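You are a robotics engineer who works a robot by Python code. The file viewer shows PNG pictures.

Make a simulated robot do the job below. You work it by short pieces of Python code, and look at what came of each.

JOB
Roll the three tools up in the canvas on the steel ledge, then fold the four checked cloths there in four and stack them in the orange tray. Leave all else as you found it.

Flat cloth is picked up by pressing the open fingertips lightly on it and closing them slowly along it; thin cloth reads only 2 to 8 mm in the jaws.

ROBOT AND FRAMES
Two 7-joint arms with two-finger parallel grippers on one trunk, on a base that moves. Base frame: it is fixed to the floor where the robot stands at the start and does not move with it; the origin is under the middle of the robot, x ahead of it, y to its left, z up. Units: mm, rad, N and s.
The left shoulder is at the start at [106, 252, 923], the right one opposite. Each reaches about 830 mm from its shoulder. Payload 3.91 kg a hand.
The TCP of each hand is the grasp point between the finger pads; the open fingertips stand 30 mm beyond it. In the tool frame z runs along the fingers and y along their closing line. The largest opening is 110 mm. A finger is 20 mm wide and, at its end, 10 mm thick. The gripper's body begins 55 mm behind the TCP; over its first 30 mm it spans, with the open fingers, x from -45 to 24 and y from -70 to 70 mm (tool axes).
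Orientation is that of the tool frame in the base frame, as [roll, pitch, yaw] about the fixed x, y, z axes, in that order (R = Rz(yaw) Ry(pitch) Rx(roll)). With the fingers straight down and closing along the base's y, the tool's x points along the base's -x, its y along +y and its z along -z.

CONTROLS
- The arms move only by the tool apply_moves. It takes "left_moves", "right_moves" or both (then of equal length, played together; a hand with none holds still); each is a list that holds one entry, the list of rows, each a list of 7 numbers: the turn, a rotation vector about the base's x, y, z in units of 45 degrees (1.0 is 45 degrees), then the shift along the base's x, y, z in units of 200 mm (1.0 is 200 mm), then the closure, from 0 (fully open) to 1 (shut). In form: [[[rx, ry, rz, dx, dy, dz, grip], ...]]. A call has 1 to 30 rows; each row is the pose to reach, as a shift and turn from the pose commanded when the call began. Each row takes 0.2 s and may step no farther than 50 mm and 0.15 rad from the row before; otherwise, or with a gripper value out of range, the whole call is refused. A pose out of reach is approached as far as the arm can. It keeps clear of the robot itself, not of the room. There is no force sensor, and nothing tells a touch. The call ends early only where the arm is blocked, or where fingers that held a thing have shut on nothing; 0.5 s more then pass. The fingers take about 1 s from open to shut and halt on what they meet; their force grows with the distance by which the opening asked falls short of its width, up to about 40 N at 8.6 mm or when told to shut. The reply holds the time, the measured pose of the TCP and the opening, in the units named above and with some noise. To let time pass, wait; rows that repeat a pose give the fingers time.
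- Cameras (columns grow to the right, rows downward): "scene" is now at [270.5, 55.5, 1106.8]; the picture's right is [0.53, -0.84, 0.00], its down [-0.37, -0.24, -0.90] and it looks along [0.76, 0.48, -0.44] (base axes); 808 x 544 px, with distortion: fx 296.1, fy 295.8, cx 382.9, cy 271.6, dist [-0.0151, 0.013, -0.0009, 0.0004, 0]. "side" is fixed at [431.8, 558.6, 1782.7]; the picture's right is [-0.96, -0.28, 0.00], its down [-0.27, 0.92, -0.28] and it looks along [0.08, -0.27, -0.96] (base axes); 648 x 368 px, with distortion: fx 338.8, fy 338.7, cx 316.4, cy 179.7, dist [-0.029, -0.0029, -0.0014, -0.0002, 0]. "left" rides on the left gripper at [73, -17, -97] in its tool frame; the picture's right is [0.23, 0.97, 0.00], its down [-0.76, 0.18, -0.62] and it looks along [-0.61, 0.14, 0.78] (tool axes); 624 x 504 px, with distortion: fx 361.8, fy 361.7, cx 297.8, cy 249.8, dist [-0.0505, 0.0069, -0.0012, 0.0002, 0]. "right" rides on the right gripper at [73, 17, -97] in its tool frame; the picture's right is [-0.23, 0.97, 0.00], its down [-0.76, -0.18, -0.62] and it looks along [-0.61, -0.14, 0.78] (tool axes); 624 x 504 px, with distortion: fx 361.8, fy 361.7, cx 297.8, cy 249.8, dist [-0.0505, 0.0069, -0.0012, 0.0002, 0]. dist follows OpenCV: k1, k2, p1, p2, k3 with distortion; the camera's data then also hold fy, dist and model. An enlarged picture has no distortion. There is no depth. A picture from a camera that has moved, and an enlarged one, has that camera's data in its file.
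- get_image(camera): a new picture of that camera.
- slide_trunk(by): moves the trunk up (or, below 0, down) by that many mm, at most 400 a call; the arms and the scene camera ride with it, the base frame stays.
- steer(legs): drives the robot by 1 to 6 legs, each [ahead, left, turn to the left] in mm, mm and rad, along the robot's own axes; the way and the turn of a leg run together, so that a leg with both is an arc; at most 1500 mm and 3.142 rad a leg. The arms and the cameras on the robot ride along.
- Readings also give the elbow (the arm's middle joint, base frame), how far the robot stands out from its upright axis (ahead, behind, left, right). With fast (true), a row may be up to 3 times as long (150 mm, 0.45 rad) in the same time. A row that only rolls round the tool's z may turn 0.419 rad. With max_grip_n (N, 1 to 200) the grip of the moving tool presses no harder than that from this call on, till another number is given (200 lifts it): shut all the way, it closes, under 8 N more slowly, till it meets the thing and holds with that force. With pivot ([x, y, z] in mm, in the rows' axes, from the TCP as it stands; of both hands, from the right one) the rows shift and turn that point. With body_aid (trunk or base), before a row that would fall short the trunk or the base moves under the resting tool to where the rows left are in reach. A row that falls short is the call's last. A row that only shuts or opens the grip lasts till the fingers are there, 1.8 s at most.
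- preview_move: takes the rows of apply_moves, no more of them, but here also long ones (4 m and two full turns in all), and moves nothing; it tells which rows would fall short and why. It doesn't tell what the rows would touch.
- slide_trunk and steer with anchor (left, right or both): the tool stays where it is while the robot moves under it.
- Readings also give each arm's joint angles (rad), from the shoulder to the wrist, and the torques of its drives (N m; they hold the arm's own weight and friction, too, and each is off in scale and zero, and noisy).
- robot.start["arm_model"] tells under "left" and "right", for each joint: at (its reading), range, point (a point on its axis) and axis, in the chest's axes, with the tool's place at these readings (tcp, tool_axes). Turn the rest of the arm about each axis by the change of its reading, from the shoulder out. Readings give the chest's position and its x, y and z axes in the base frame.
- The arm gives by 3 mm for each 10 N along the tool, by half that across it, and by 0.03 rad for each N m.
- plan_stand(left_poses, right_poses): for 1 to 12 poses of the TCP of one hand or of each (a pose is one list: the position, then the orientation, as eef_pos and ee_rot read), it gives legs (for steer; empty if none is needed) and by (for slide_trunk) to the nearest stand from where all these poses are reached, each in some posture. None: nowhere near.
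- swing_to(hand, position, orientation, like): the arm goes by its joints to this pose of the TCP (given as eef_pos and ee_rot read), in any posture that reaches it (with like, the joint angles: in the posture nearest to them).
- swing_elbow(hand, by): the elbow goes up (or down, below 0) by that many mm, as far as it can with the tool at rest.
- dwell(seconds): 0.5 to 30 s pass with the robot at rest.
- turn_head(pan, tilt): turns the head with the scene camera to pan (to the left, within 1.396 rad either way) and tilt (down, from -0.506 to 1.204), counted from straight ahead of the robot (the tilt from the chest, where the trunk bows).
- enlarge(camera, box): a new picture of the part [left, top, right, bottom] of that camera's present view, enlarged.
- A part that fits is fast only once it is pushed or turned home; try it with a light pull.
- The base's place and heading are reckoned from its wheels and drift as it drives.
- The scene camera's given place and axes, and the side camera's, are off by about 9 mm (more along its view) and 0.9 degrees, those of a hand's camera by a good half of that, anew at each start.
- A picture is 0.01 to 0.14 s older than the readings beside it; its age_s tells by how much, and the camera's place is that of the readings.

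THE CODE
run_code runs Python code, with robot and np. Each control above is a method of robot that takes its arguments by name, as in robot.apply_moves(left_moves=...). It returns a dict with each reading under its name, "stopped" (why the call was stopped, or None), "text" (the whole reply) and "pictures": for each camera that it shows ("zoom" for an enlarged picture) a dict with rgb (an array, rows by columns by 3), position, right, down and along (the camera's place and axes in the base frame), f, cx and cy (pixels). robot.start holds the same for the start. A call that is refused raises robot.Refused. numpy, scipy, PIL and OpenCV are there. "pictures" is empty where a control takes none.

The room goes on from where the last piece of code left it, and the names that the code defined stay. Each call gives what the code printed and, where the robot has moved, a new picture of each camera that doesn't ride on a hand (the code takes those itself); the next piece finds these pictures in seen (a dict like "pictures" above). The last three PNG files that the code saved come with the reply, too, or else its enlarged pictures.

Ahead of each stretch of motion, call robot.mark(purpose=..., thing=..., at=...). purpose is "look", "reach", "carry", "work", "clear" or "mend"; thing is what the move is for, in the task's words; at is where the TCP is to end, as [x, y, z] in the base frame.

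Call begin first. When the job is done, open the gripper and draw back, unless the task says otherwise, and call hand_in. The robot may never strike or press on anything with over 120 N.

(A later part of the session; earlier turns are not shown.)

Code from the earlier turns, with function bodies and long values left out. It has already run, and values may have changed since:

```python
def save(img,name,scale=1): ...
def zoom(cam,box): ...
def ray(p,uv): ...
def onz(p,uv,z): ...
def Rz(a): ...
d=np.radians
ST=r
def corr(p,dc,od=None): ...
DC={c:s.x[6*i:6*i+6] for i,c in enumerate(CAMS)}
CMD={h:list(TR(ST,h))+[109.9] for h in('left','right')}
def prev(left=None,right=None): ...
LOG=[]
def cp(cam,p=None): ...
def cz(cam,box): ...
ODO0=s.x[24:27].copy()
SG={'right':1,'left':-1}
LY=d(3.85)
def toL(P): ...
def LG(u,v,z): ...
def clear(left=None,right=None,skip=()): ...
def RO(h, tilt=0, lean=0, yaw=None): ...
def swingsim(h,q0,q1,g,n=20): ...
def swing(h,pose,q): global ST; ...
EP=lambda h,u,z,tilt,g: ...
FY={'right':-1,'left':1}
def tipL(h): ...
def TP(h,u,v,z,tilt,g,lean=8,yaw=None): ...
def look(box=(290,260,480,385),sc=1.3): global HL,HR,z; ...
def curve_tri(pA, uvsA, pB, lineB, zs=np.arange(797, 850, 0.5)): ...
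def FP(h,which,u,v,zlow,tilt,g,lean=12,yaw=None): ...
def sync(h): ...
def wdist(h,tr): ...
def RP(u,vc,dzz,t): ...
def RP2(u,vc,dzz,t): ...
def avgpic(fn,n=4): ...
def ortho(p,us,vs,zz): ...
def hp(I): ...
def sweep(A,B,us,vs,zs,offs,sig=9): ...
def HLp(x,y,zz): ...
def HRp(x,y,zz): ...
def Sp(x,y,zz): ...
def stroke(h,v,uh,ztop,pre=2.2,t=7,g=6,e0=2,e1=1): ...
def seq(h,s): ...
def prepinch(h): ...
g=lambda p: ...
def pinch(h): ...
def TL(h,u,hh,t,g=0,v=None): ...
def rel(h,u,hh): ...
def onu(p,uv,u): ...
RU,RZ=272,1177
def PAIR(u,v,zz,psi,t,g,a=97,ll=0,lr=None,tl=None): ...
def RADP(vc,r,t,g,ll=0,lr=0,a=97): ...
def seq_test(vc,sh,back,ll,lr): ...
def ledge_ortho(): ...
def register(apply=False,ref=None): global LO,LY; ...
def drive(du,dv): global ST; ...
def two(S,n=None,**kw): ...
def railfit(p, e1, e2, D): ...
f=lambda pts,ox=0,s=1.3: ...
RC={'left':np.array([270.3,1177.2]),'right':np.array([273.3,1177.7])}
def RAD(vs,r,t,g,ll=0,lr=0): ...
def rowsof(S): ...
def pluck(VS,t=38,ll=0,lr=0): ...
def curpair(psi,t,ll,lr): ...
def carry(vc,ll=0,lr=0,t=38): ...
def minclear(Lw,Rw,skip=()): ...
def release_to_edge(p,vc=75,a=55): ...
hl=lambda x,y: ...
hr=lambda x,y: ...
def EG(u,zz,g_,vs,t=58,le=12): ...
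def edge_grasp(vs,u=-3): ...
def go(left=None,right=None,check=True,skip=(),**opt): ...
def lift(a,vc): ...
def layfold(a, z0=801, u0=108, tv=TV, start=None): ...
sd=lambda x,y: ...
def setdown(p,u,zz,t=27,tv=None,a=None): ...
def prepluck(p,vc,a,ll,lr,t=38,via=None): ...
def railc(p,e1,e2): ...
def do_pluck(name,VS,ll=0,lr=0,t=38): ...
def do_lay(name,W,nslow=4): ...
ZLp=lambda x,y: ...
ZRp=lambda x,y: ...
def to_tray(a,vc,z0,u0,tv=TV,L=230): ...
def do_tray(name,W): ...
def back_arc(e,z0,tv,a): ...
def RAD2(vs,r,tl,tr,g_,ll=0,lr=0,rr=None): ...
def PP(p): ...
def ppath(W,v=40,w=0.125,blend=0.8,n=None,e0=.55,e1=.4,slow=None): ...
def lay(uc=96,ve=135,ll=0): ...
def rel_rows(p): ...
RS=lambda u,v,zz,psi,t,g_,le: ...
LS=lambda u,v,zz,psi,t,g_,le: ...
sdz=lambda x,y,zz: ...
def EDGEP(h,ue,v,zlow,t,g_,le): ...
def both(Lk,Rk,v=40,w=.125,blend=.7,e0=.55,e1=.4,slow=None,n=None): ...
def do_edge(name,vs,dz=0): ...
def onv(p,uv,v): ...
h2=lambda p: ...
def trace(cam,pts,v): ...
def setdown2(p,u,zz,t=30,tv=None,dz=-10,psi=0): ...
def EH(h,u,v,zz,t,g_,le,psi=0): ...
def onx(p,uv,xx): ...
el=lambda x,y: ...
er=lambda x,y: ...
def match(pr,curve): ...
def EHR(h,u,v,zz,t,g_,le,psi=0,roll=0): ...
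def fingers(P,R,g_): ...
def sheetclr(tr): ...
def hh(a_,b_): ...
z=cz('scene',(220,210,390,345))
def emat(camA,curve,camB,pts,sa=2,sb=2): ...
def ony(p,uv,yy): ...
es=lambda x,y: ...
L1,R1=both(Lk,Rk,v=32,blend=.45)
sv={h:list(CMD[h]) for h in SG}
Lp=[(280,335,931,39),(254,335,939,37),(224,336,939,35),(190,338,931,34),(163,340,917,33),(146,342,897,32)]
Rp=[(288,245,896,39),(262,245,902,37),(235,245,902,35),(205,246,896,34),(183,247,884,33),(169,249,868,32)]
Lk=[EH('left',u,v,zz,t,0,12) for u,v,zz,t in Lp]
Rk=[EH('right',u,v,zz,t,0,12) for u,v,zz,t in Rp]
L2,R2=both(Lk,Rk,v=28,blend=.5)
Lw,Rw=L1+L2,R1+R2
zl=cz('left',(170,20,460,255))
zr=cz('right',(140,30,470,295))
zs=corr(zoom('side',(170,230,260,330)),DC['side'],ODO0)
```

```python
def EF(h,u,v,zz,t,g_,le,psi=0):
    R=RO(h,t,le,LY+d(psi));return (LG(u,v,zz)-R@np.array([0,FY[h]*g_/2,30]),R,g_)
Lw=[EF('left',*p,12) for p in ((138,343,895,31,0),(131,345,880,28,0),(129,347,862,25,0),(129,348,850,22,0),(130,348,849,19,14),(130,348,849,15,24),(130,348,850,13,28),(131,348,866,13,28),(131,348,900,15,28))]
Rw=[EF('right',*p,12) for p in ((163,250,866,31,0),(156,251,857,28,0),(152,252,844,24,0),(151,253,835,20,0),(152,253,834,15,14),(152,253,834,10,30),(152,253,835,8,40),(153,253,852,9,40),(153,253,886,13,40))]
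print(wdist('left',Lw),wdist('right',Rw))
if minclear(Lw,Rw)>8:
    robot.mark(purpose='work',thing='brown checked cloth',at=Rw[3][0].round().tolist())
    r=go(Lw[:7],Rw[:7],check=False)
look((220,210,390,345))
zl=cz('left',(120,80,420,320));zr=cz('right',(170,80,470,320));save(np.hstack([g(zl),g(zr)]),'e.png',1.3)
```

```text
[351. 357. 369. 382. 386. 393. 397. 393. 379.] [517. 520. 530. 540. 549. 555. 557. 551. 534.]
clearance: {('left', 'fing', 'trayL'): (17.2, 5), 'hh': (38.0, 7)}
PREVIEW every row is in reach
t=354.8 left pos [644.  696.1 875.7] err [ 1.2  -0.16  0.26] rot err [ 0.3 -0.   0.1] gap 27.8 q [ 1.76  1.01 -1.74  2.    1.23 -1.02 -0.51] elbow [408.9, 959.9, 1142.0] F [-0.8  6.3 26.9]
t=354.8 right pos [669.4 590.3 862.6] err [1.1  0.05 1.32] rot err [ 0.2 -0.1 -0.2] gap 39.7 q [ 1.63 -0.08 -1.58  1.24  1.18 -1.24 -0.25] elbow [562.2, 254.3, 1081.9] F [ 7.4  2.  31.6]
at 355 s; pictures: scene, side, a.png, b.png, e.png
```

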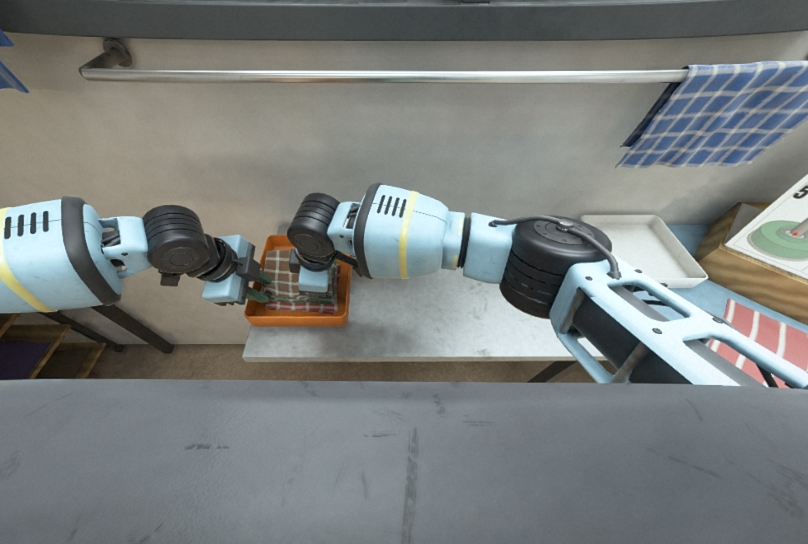

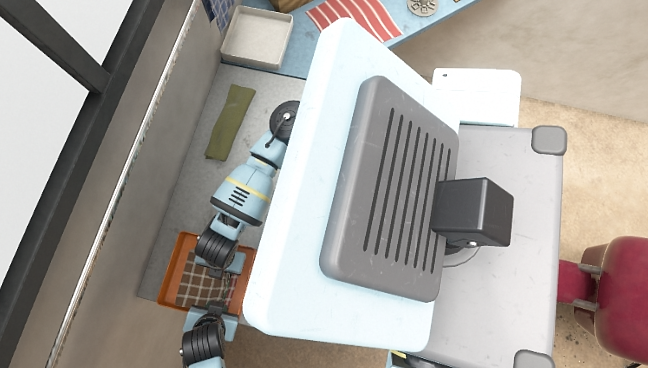

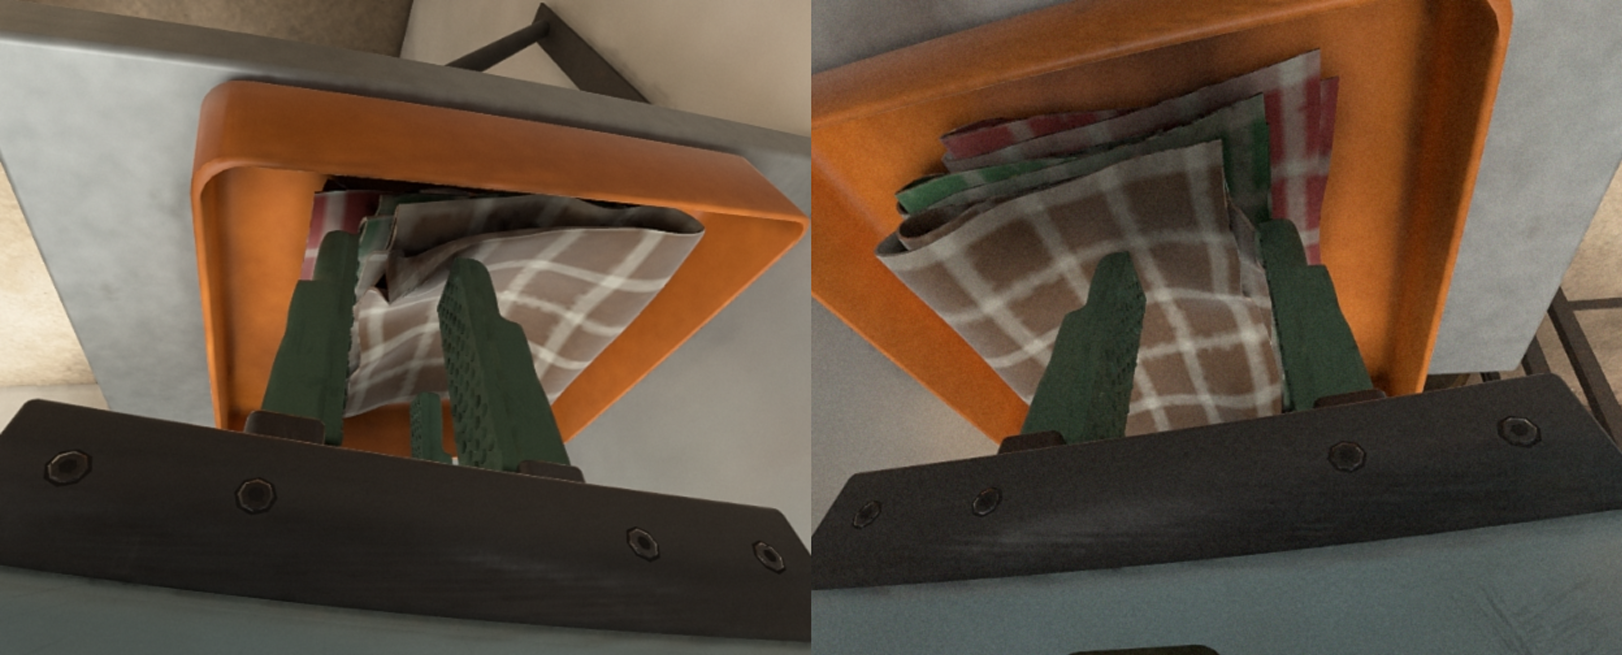

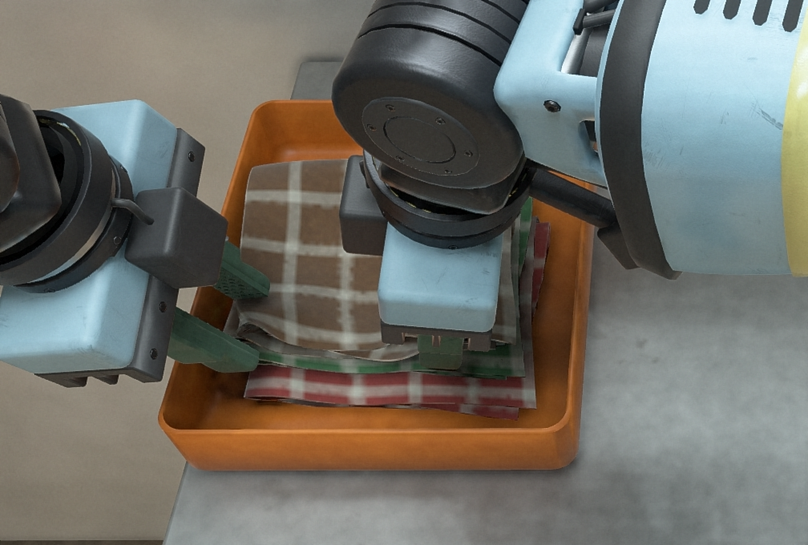

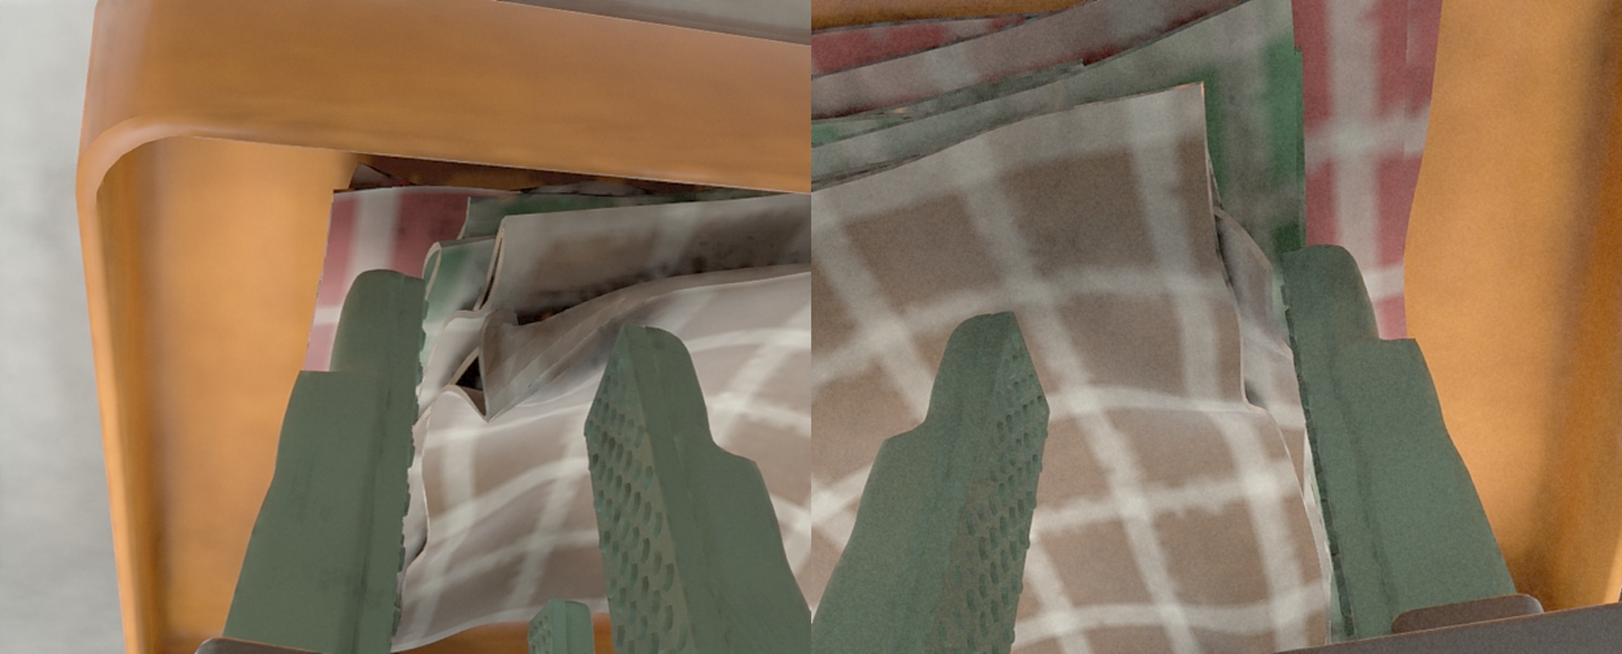

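```python
print(RU,RZ,RC,ST['stands out'],ST['robot x, y, heading'],np.degrees(LY),ST['head pan, tilt'],ST['chest position'])
S=cp('scene');save(S['rgb'],'a.png',1.6)
zb=cz('scene',(600,40,808,190));save(zb['rgb'],'b.png',1.4)
for uv in ((570,226),(633,358),(660,385)): print('table edge',[toL(onz(S,uv,zz))[0].round(0) for zz in (760,797)])
zs=corr(zoom('side',(180,0,560,200)),DC['side'],ODO0);save(zs['rgb'],'c.png',2)
```

```text
272 1177 {'left': array([ 267.18, 1178.34]), 'right': array([ 273.21, 1177.68])} [540.0, 280.0, 590.0, 310.0] [185.8, 430.9, 0.05] 3.8337235038695816 [0.002, 0.918] [220.9, 431.2, 1192.5]
table edge [array([ 390., -423.,  760.]), array([ 353., -390.,  797.])]
table edge [array([   7., -406.,  760.]), array([  -6., -374.,  797.])]
table edge [array([ -47., -431.,  760.]), array([ -57., -397.,  797.])]
at 355 s; pictures: a.png, b.png, c.png
```

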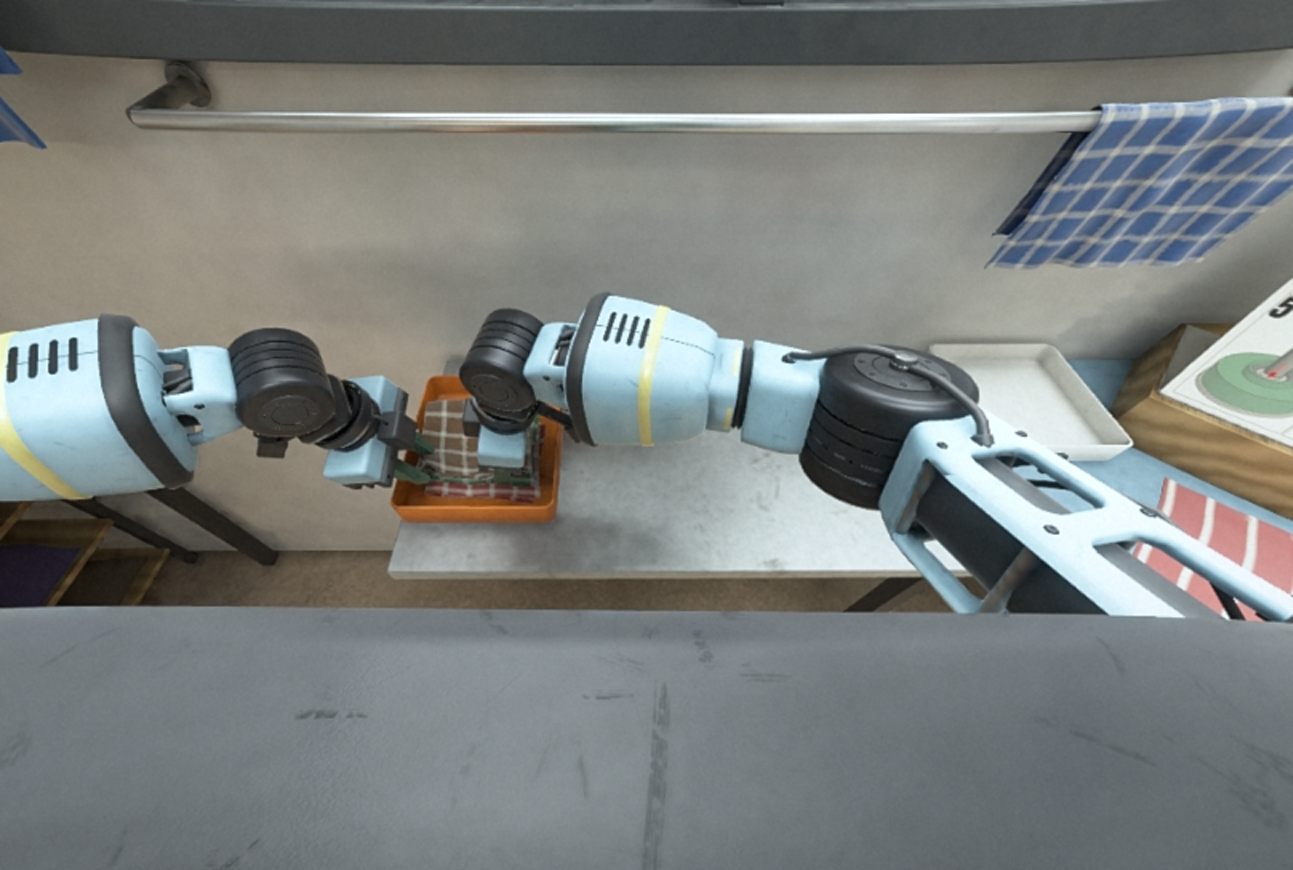

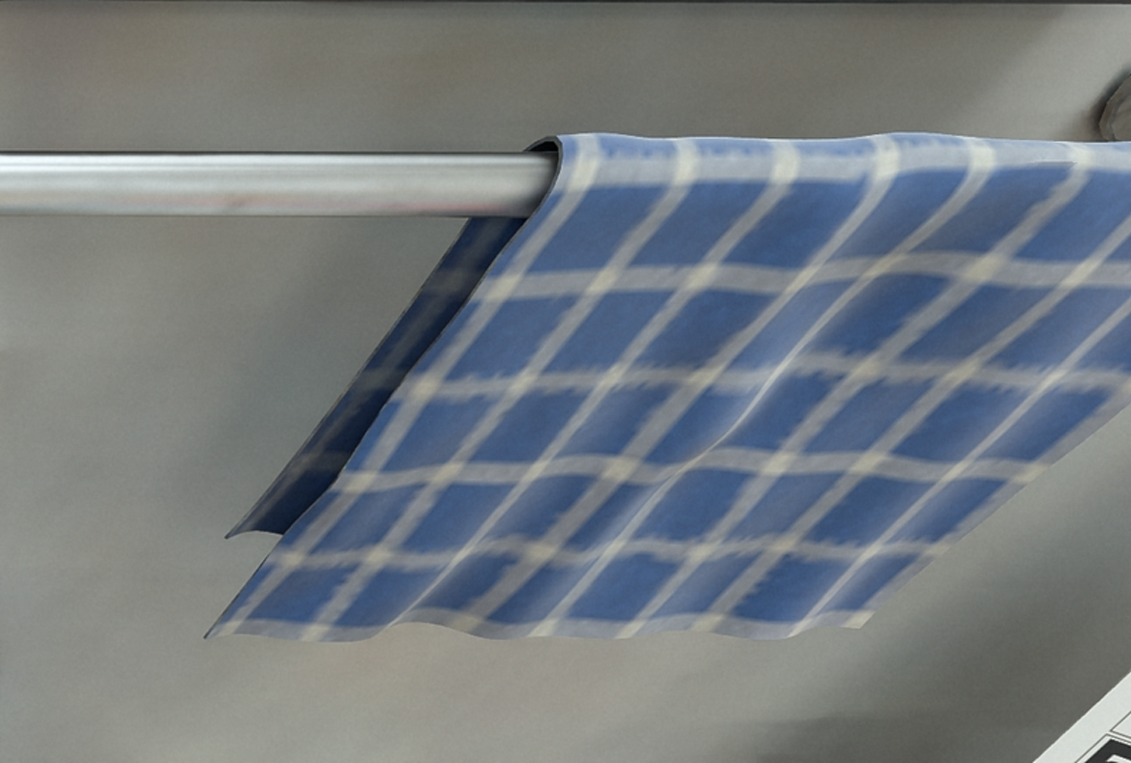

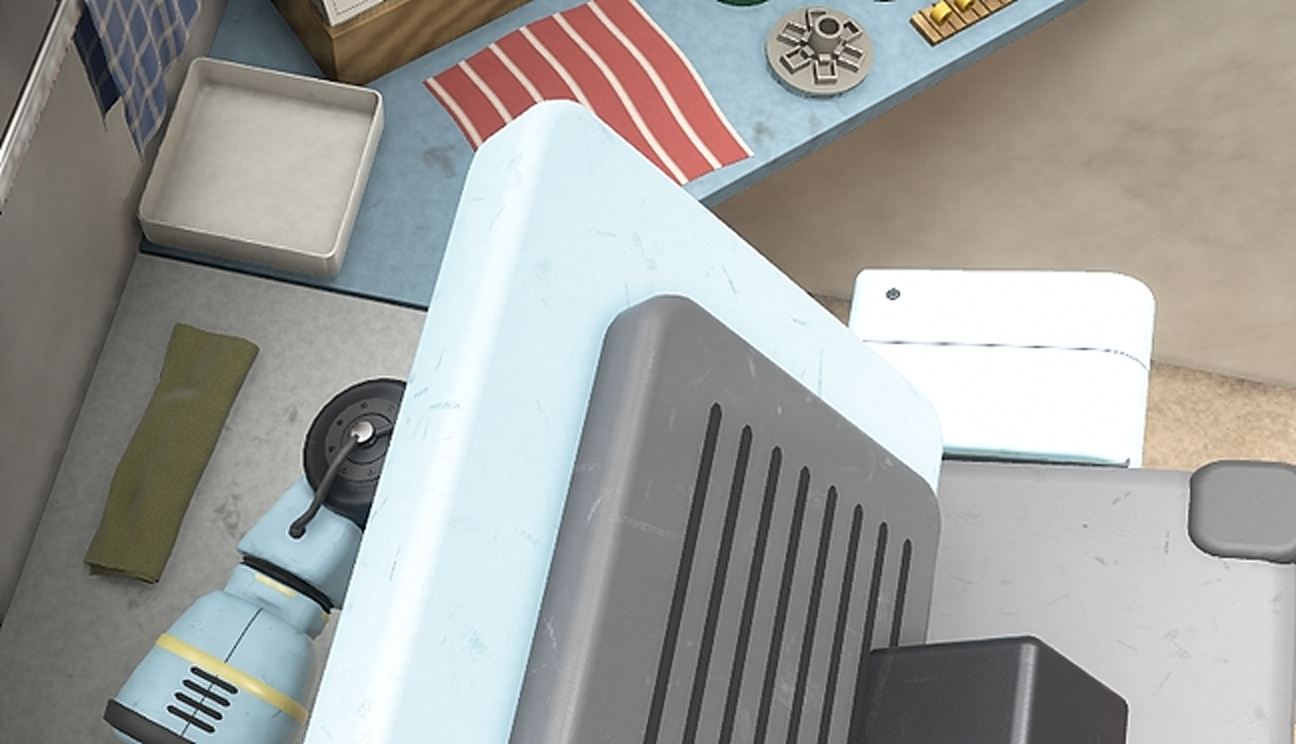

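```python
seen_=[]
for l in LOG:
    b=l.get('robot x, y, heading')
    if b and (not seen_ or np.hypot(b[0]-seen_[-1][0],b[1]-seen_[-1][1])>5): seen_.append(b);print(b,toL([b[0],b[1],0])[0].round(0),l.get('stands out'))
for uv in ((700,200),(900,95),(1075,0),(140,250),(430,308)): print(toL(onz(zs,(uv[0]/2,uv[1]/2),797))[0].round(0))
print('floor/wall line',[toL(onz(zs,(x/2,y/2),0))[0].round(0) for x,y in ((1155,360),(1296,388),(820,300))])
for nm,uv,u in (('left top',(560,140),268),('front L bottom',(206,637),258),('back L bottom',(226,538),285),('front R bottom',(868,625),258)): print(nm,onu(zb,(uv[0]/1.4,uv[1]/1.4),u).round(0))
```

```text
[228.7, 322.2, 0.051] [-328.    9.    0.] [560.0, 280.0, 570.0, 560.0]
[185.8, 430.9, 0.05] [-364.  120.    0.] [630.0, 280.0, 430.0, 430.0]
[-185. -567.  797.]
[-369. -741.  797.]
[-538. -907.  797.]
[ 354. -385.  797.]
[  54. -385.  797.]
floor/wall line [array([-1077., -1058.,     0.]), array([-1320., -1057.,     0.]), array([ -485., -1048.,     0.])]
left top [ 268. -319. 1190.]
front L bottom [ 258. -311. 1038.]
back L bottom [ 285. -317. 1060.]
front R bottom [ 258. -546. 1042.]
at 355 s; pictures: none, as the robot has not moved
```

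```python
rr=lambda r,vc,a=98,ll=20,lr=0,t=38:[RU-r*np.sin(d(t)),vc,RZ+r*np.cos(d(t)),0,t,36,a,ll,lr]
Lk=[EF('left',131,348,868,13,30,12),EF('left',135,338,915,16,32,12)];Rk=[EF('right',153,253,854,9,44,12),EF('right',153,238,901,15,42,11)]
for p in ([150,60,1120,0,30,36,80,16,5],rr(80,-163)):
    q=PP(p);Lk.append(q['left']);Rk.append(q['right'])
Lw,Rw=both(Lk,Rk,v=44,blend=.8,slow=[2.6,1.2,1,1]);print(len(Lw),wdist('left',Lw),wdist('right',Rw))
print([toL(b_[0]+30*b_[1][:,2])[0].round(0).tolist() for b_ in Rw[:4]])
if minclear(Lw,Rw)>8:
    robot.mark(purpose='reach',thing='blue checked cloth',at=Rw[-1][0].round().tolist())
    r=go(Lw,Rw,check=False)
look((235,225,370,335))
zs=corr(zoom('side',(160,225,260,330)),DC['side'],ODO0);save(zs['rgb'],'e.png',1.6)
```

```text
18 [394. 385. 373. 367. 364. 365. 368. 375. 384. 396. 413. 437. 463. 490.
 518. 546. 570. 582.] [552. 537. 513. 489. 465. 444. 426. 411. 399. 391. 389. 394. 404. 417.
 434. 453. 470. 479.]
[[132.0, 253.0, 841.0], [132.0, 247.0, 867.0], [133.0, 230.0, 898.0], [135.0, 201.0, 927.0]]
clearance: {('left', 'fing', 'trayL'): (19.6, 0), 'hh': (38.0, 0)}
PREVIEW every row is in reach
t=359.0 left pos [ 766.   294.8 1262.3] err [0.43 0.21 0.04] rot err [ 0.1 -0.   0.4] gap 34.8 q [ 2.33 -0.15 -1.41  1.06  1.36 -1.3  -0.38] elbow [528.0, 618.9, 1313.9] F [ 2.3 -0.7 28.2]
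t=359.0 right pos [ 778.9   88.9 1265.1] err [0.65 0.18 1.42] rot err [ 0.1 -0.   0.1] gap 36.8 q [ 2.23  1.02 -1.26  1.65  1.39 -1.57 -0.99] elbow [452.9, -78.1, 1252.0] F [11.2  1.6 28.1]
at 359 s; pictures: scene, side, a.png, b.png, e.png
```

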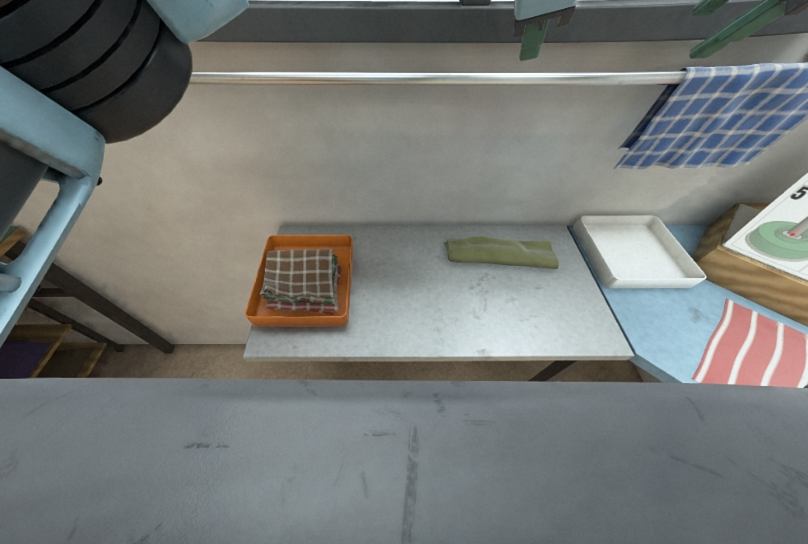

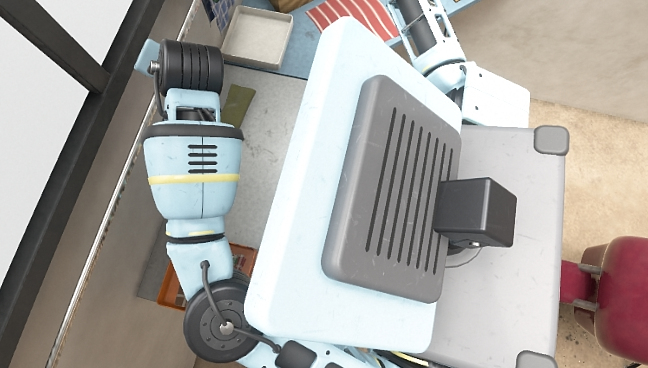

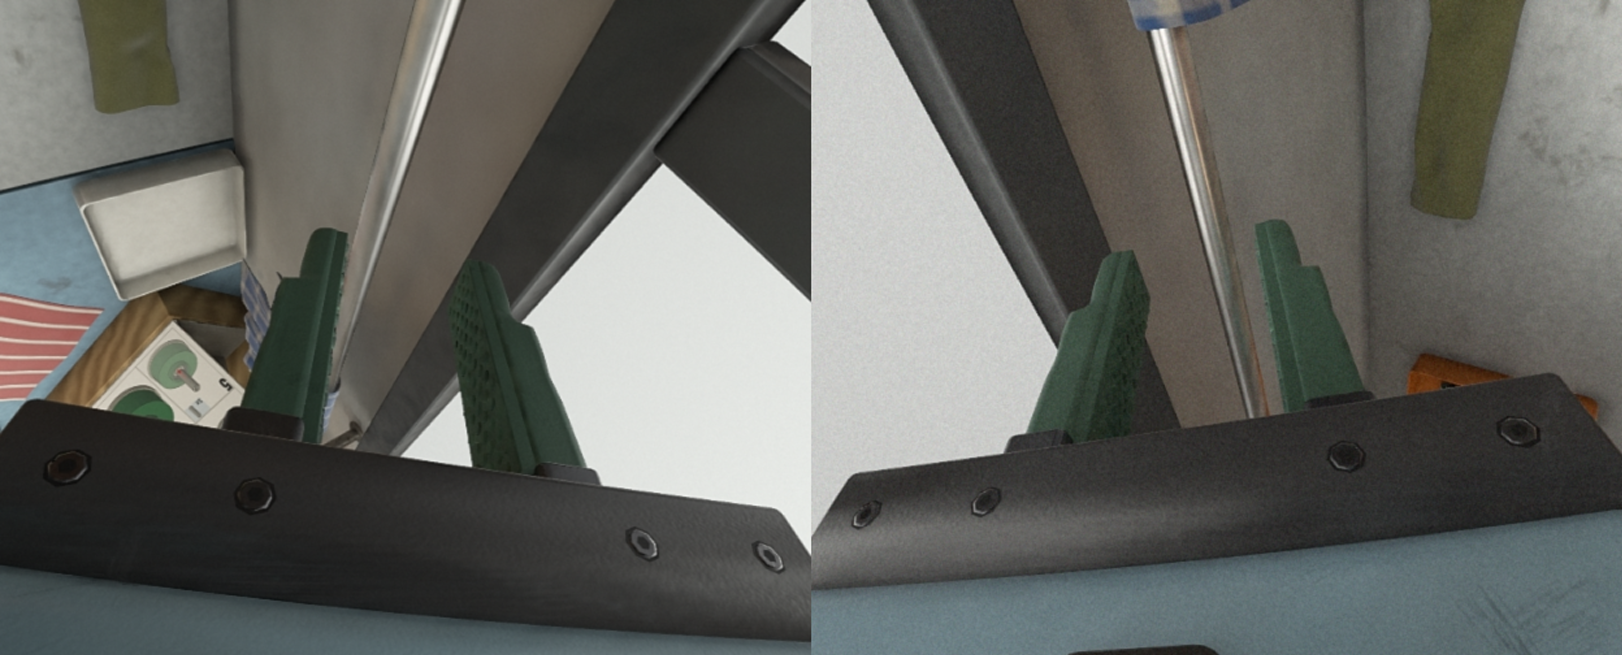

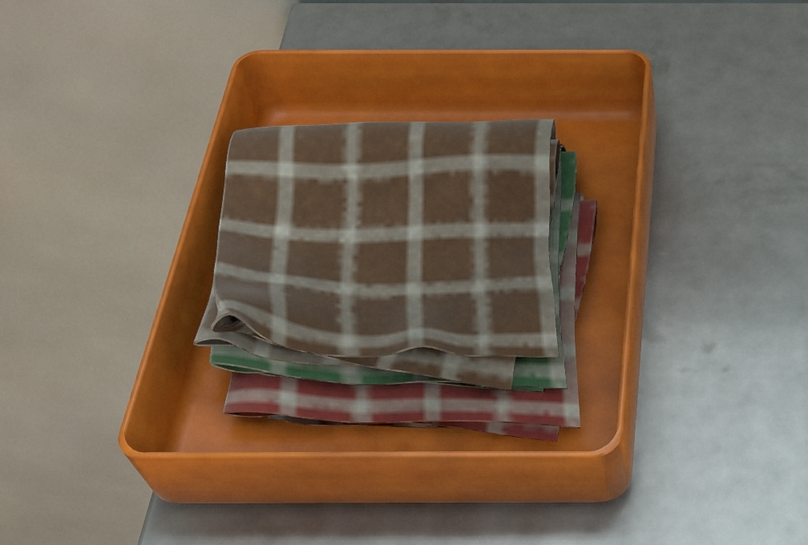

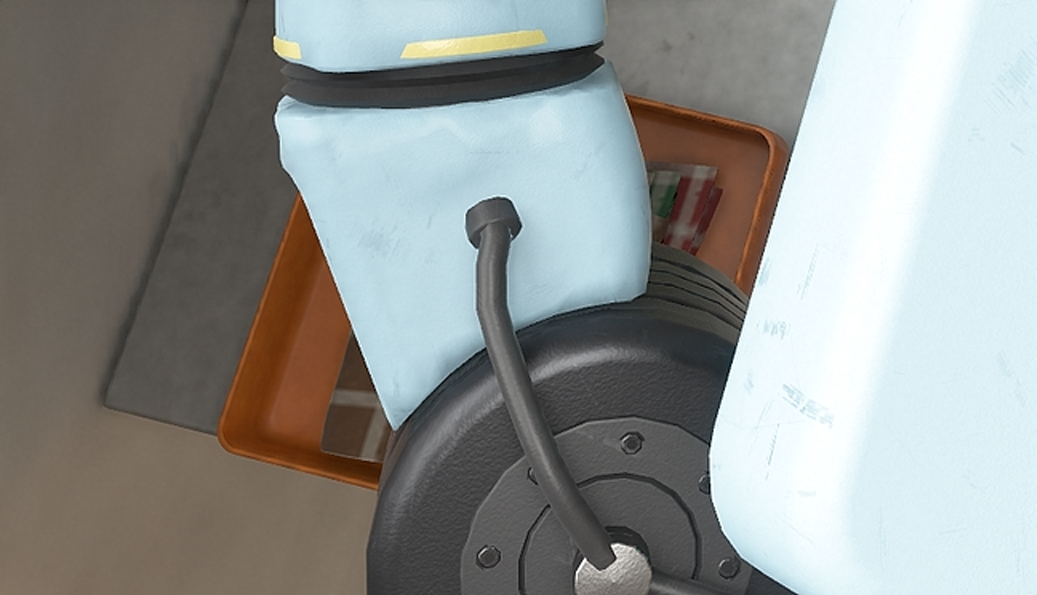

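```python
for nm,uv,zz in (('outer top',(557,357),828),('inner top',(513,390),822),('L top',(212,328),850),('L bottom',(194,345),840),('far R',(555,120),845),('far L',(232,133),865)): print(nm,Sp(*uv,zz))
STK=z
robot.mark(purpose='reach',thing='blue checked cloth',at=(CMD['right'][0]+LG(0,-270,0)-LG(0,0,0)).round().tolist())
r=drive(0,-270)
print(r['text'][:300])
B=register(False)
look((480,30,760,200))
print(tipL('left'),tipL('right'))
```

```text
outer top [115. 212. 828.]
inner top [103. 231. 822.]
L top [116. 351. 850.]
L bottom [114. 361. 840.]
far R [233. 222. 845.]
far L [208. 359. 865.]
None [205.2, 174.8, 0.062] [[-361.7 -136.8    0. ]]
t: 362.0
left_eef_pos: [786.6, 40.1, 1262.4]
left_ee_rot: [2.449, 0.272, 1.43]
left_finger_gap: 34.8
left_joint angles: [2.328, -0.154, -1.407, 1.061, 1.354, -1.3, -0.384]
left_joint torques: [16.13, 4.24, 6.2, -2.78, -0.33, 0.46, 0.08]
left_elbow: [546.0, 363.0, 1314.0]
right_eef_pos: [800.2, -166.
shift u,v [0.11 7.17] yaw deg 0.1 n 277 286 rms 0.25 span [  43. -349.] [313. 157.]
[ 226.82 -320.08 1240.16] [ 227.61 -516.77 1241.07]
at 362 s; pictures: scene, side, a.png, b.png
```

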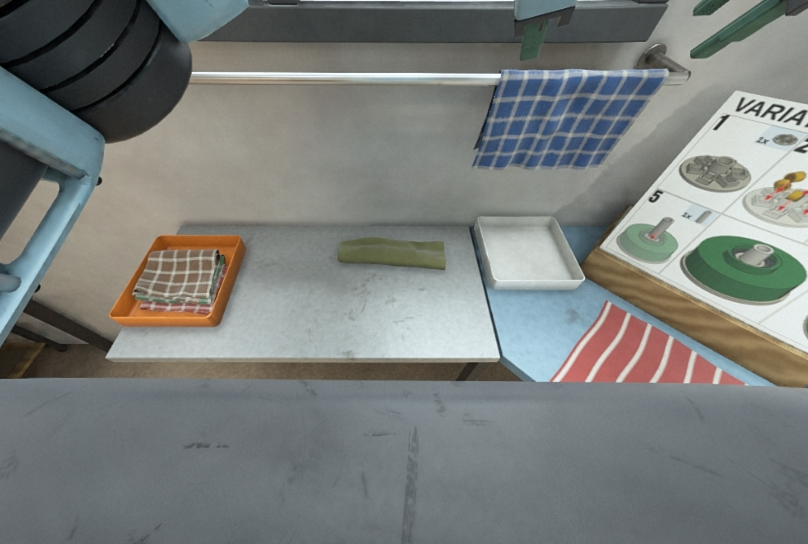

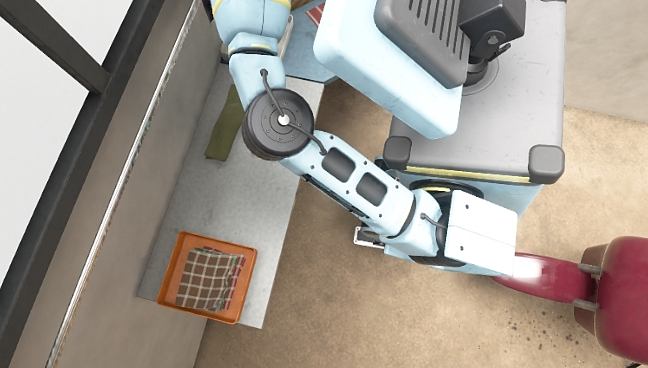

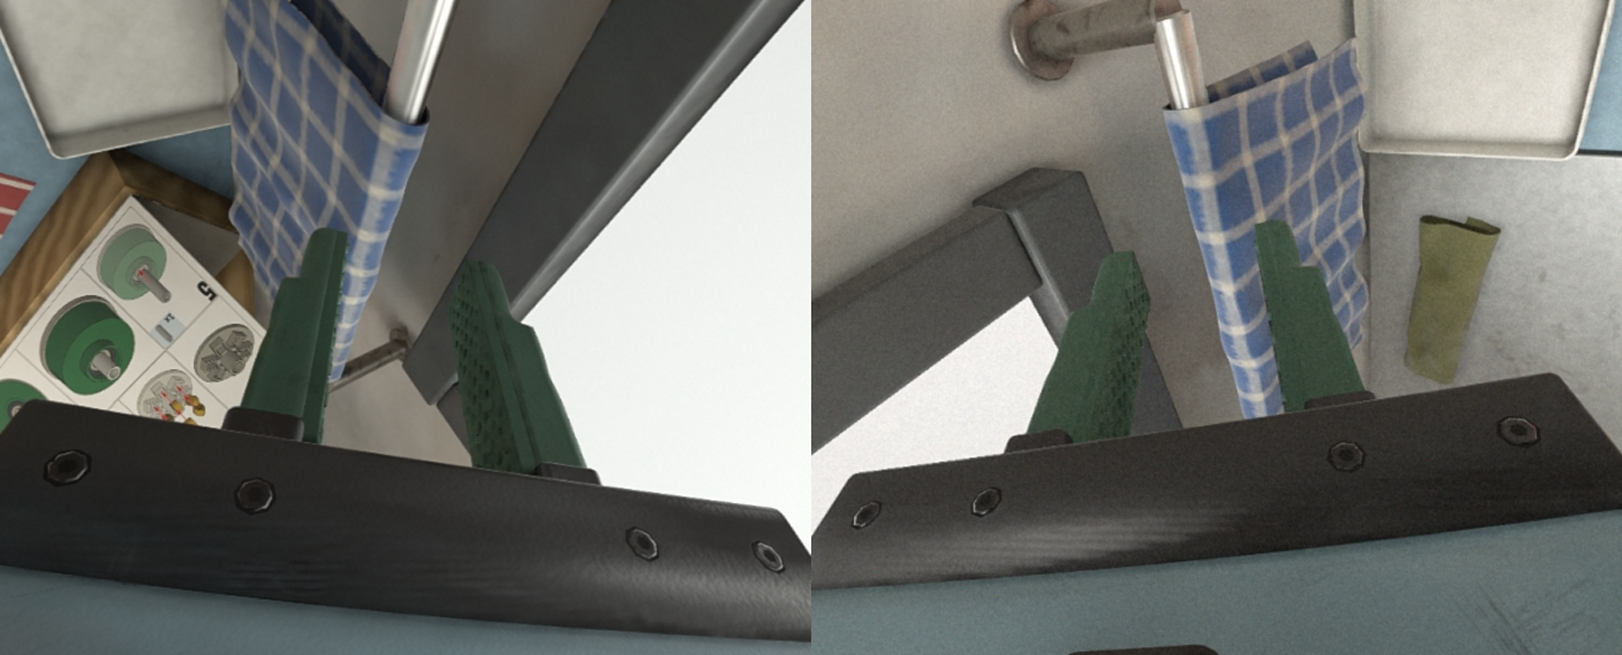

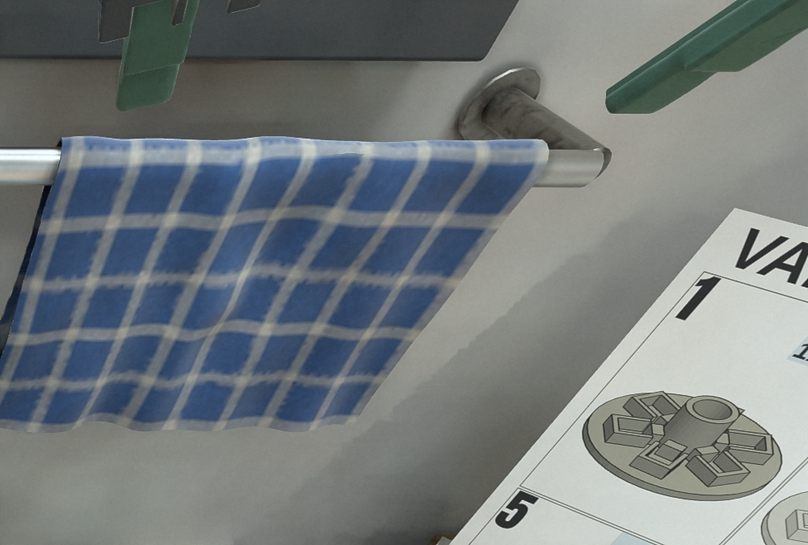

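```python
B=register(True)
print(tipL('left'),tipL('right'))
zl=cz('left',(255,0,375,150));zr=cz('right',(230,0,350,160));save(np.hstack([g(zl),g(zr)]),'e.png',1.3)
zs=corr(zoom('side',(160,225,260,330)),DC['side'],ODO0);save(zs['rgb'],'d.png',1.6)
```

```text
shift u,v [0.1  7.17] yaw deg 0.11 n 277 287 rms 0.25 span [  43. -349.] [313. 157.]
[ 226.12 -327.67 1240.16] [ 226.55 -524.36 1241.07]
at 362 s; pictures: e.png, d.png
```

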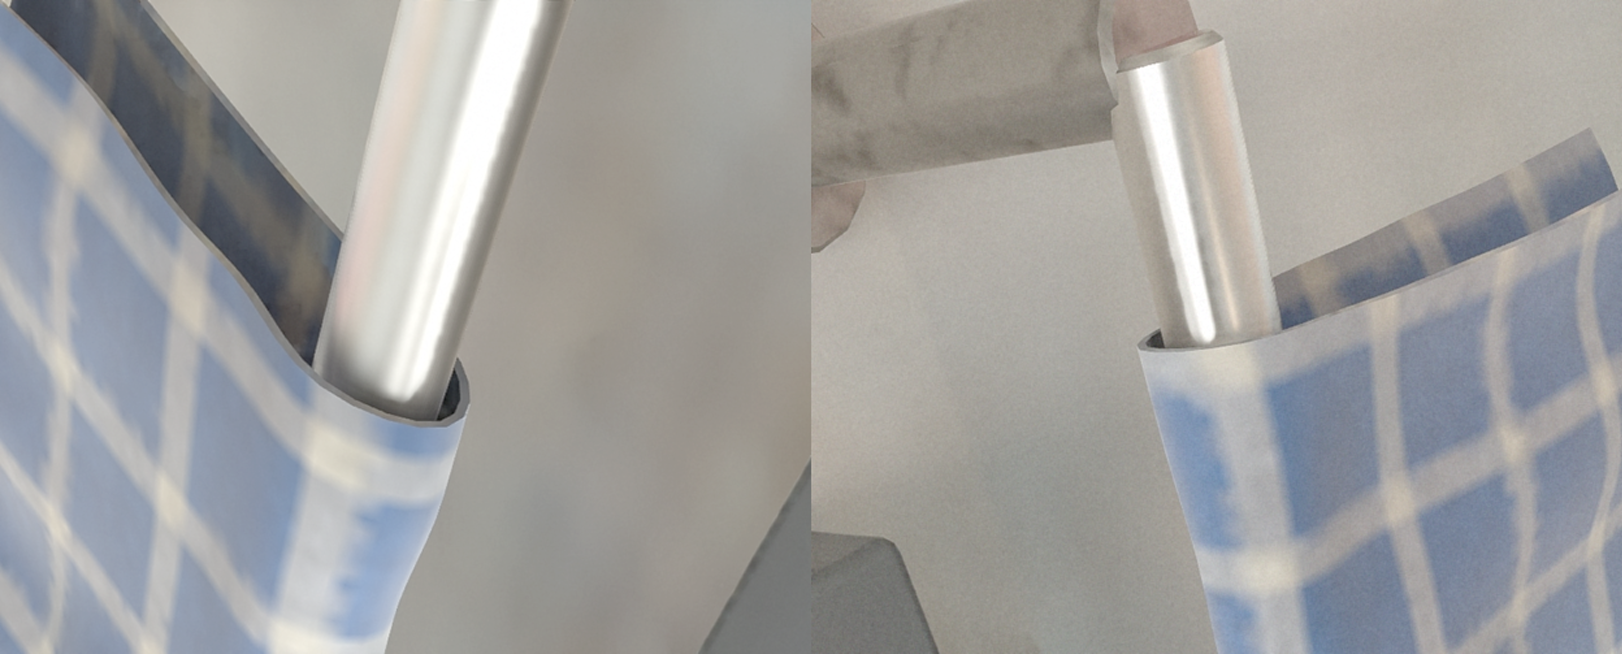

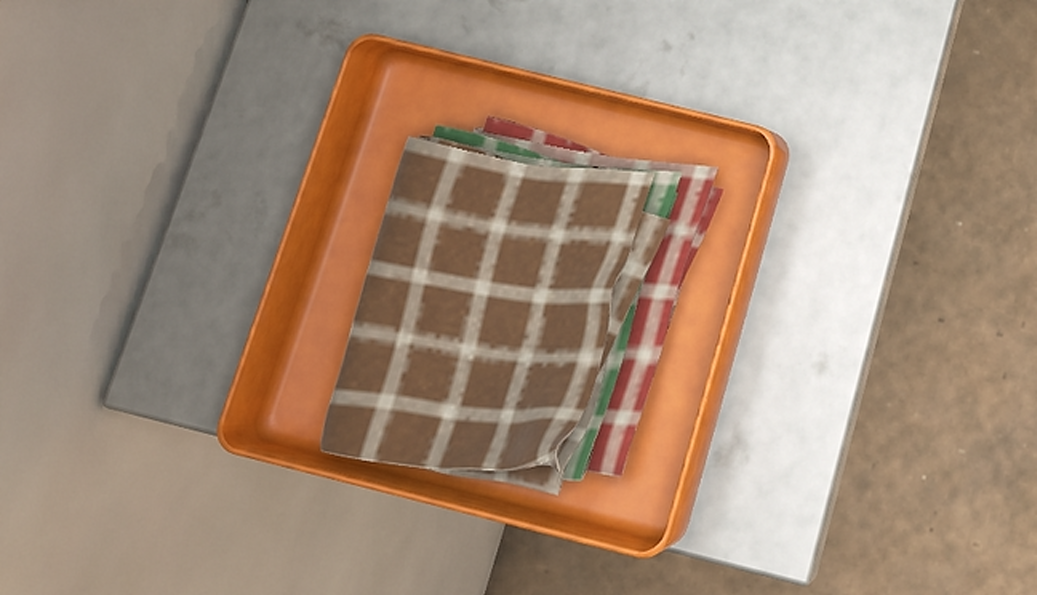

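```python
cl=railc(zl,f([(398,2),(358,180),(315,360)]),f([(575,2),(520,170),(460,350)]))
cr=railc(zr,f([(1120,85),(1138,200),(1160,330)],811.2),f([(1226,50),(1252,180),(1279,320)],811.2))
print(cl,cr,RC)
def oncyl(p,uv,c,rad):
    o=toL(np.array(p['position']))[0];dd=np.array(ray(p,uv)).reshape(-1)[-3:]@Rz(LY)
    o2=o[[0,2]]-c;d2=dd[[0,2]];A=d2@d2;Bq=o2@d2;Cq=o2@o2-rad**2;D=Bq*Bq-A*Cq
    t=(-Bq-np.sqrt(max(D,0)))/A;x=o+t*dd;return x.round(1),round(float(np.degrees(np.arctan2(c[0]-x[0],x[2]-c[1]))),0),D>0
for uv in ((335,395),(337,450),(312,540),(290,630),(420,425)): print('L',uv,oncyl(zl,(uv[0]/1.3,uv[1]/1.3),cl,10))
for uv in ((1228,343),(1238,400),(1258,500),(1272,580),(1190,349)): print('R',uv,oncyl(zr,((uv[0]-811.2)/1.3,uv[1]/1.3),cr,10))
print(onu(z,(64,140),272).round(0),onu(z,(548,143),272).round(0))
```

```text
by size [ 263.9 1181.6] by planes [ 265.6 1179.9] [-48.42 -48.27 -48.19] [-42.84 -42.78 -42.76]
by size [ 280.  1169.6] by planes [ 273.2 1177.1] [-46.21 -45.87 -45.5 ] [-49.92 -49.91 -49.86]
[ 264.77 1180.72] [ 276.6  1173.33] {'left': array([ 267.18, 1178.34]), 'right': array([ 273.21, 1177.68])}
L (335, 395) (array([ 255.5, -318.5, 1184.5]), 68.0, np.True_)
L (337, 450) (array([ 256.4, -324.5, 1186.2]), 57.0, np.True_)
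L (312, 540) (array([ 256.4, -337.3, 1186.2]), 57.0, np.True_)
L (290, 630) (array([ 256.6, -351.4, 1186.5]), 54.0, np.True_)
L (420, 425) (array([ 263.3, -319.4, 1190.6]), 8.0, np.True_)
R (1228, 343) (array([ 270. , -555.1, 1180.9]), 41.0, np.True_)
R (1238, 400) (array([ 270.3, -547.9, 1181.1]), 39.0, np.True_)
R (1258, 500) (array([ 270.6, -534.2, 1181.3]), 37.0, np.True_)
R (1272, 580) (array([ 271.1, -522.4, 1181.7]), 33.0, np.True_)
R (1190, 349) (array([ 274.8, -555.3, 1183.2]), 11.0, np.True_)
[ 272. -323. 1188.] [ 272. -559. 1188.]
at 362 s; pictures: none, as the robot has not moved
```

```python
RC['left']=np.array([265.6,1179.9]);RC['right']=np.array([273.5,1177.0])
VS={'left':-338.5,'right':-535}
S0=RAD2(VS,50,50,38,36,20,0)
L0,R0=both([S0['left']],[S0['right']],v=22,e1=.9,n=3)
L1,R1=rowsof([RAD2(VS,r_,53,38,g_,20,0) for r_,g_ in((29,35),(12,33),(3,32),(1,31),(1,0),(4,0),(7,0),(9.5,0),(12,0),(15,0),(20,0))])
Lw,Rw=L0+L1,R0+R1
print(wdist('left',Lw),wdist('right',Rw))
clear(Lw,Rw);pv=prev(Lw,Rw)
```

```text
[574. 560. 549. 549. 556. 560. 561. 561. 559. 558. 557. 556. 555. 552.] [480. 483. 485. 490. 494. 497. 497. 497. 496. 496. 495. 494. 493. 492.]
clearance: {('right', 'fing', 'rail'): (-9.1, 7), ('right', 'fing', 'blue'): (-12.9, 7), ('left', 'fing', 'rail'): (-5.5, 7), ('left', 'fing', 'blue'): (-11.5, 7), 'hh': (130.7, 0)}
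PREVIEW every row is in reach
at 362 s; pictures: scene, side
```

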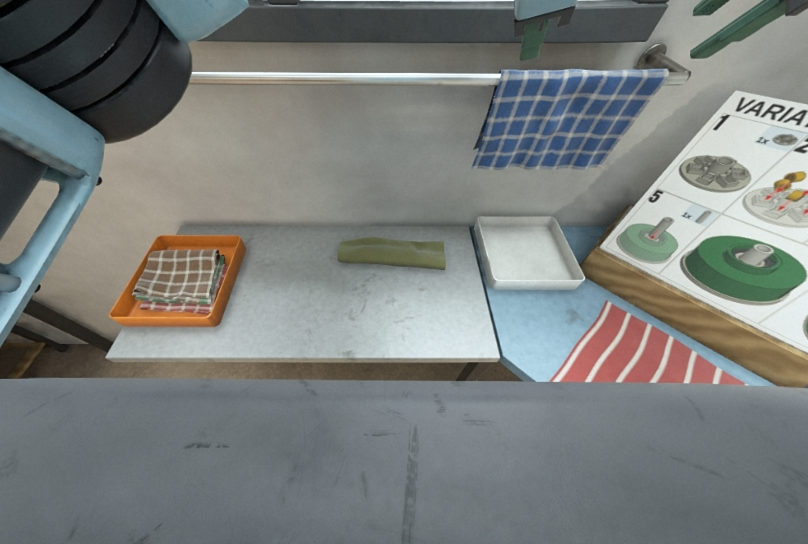

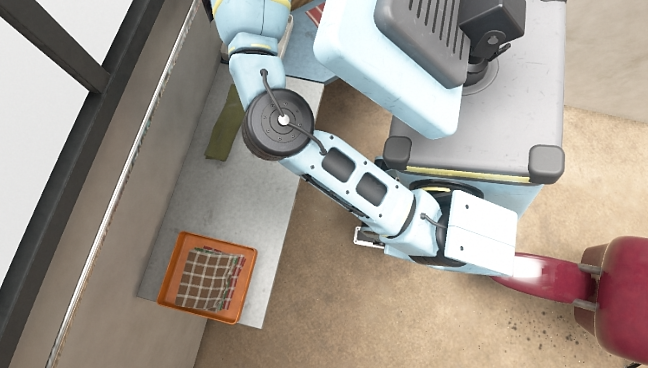

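```python
robot.mark(purpose='reach',thing='blue checked cloth',at=Rw[7][0].round().tolist())
r=go(Lw,Rw,check=False,max_grip_n=12)
look((480,30,760,200))
zl=cz('left',(240,110,380,260));zr=cz('right',(225,110,365,260));save(np.hstack([g(zl),g(zr)]),'e.png',1.3)
```

```text
PREVIEW every row is in reach
t=366.8 left pos [ 805.6   29.7 1209.1] err [-0.12 -1.07  0.2 ] rot err [-0.   0.2 -0.2] gap 2.6 q [ 2.26 -0.12 -1.57  1.26  1.03 -1.12 -0.17] elbow [557.9, 375.0, 1290.1] F [ 3.  -1.9 26.7]
t=366.8 right pos [ 835.1 -175.7 1215.8] err [-0.39 -1.27 -0.6 ] rot err [0.1 0.1 0.2] gap 2.6 q [ 2.12  1.01 -1.28  1.59  1.32 -1.45 -1.03] elbow [484.0, -333.0, 1232.1] F [ 8.5  1.  27.8]
at 368 s; pictures: scene, side, a.png, b.png, e.png
```

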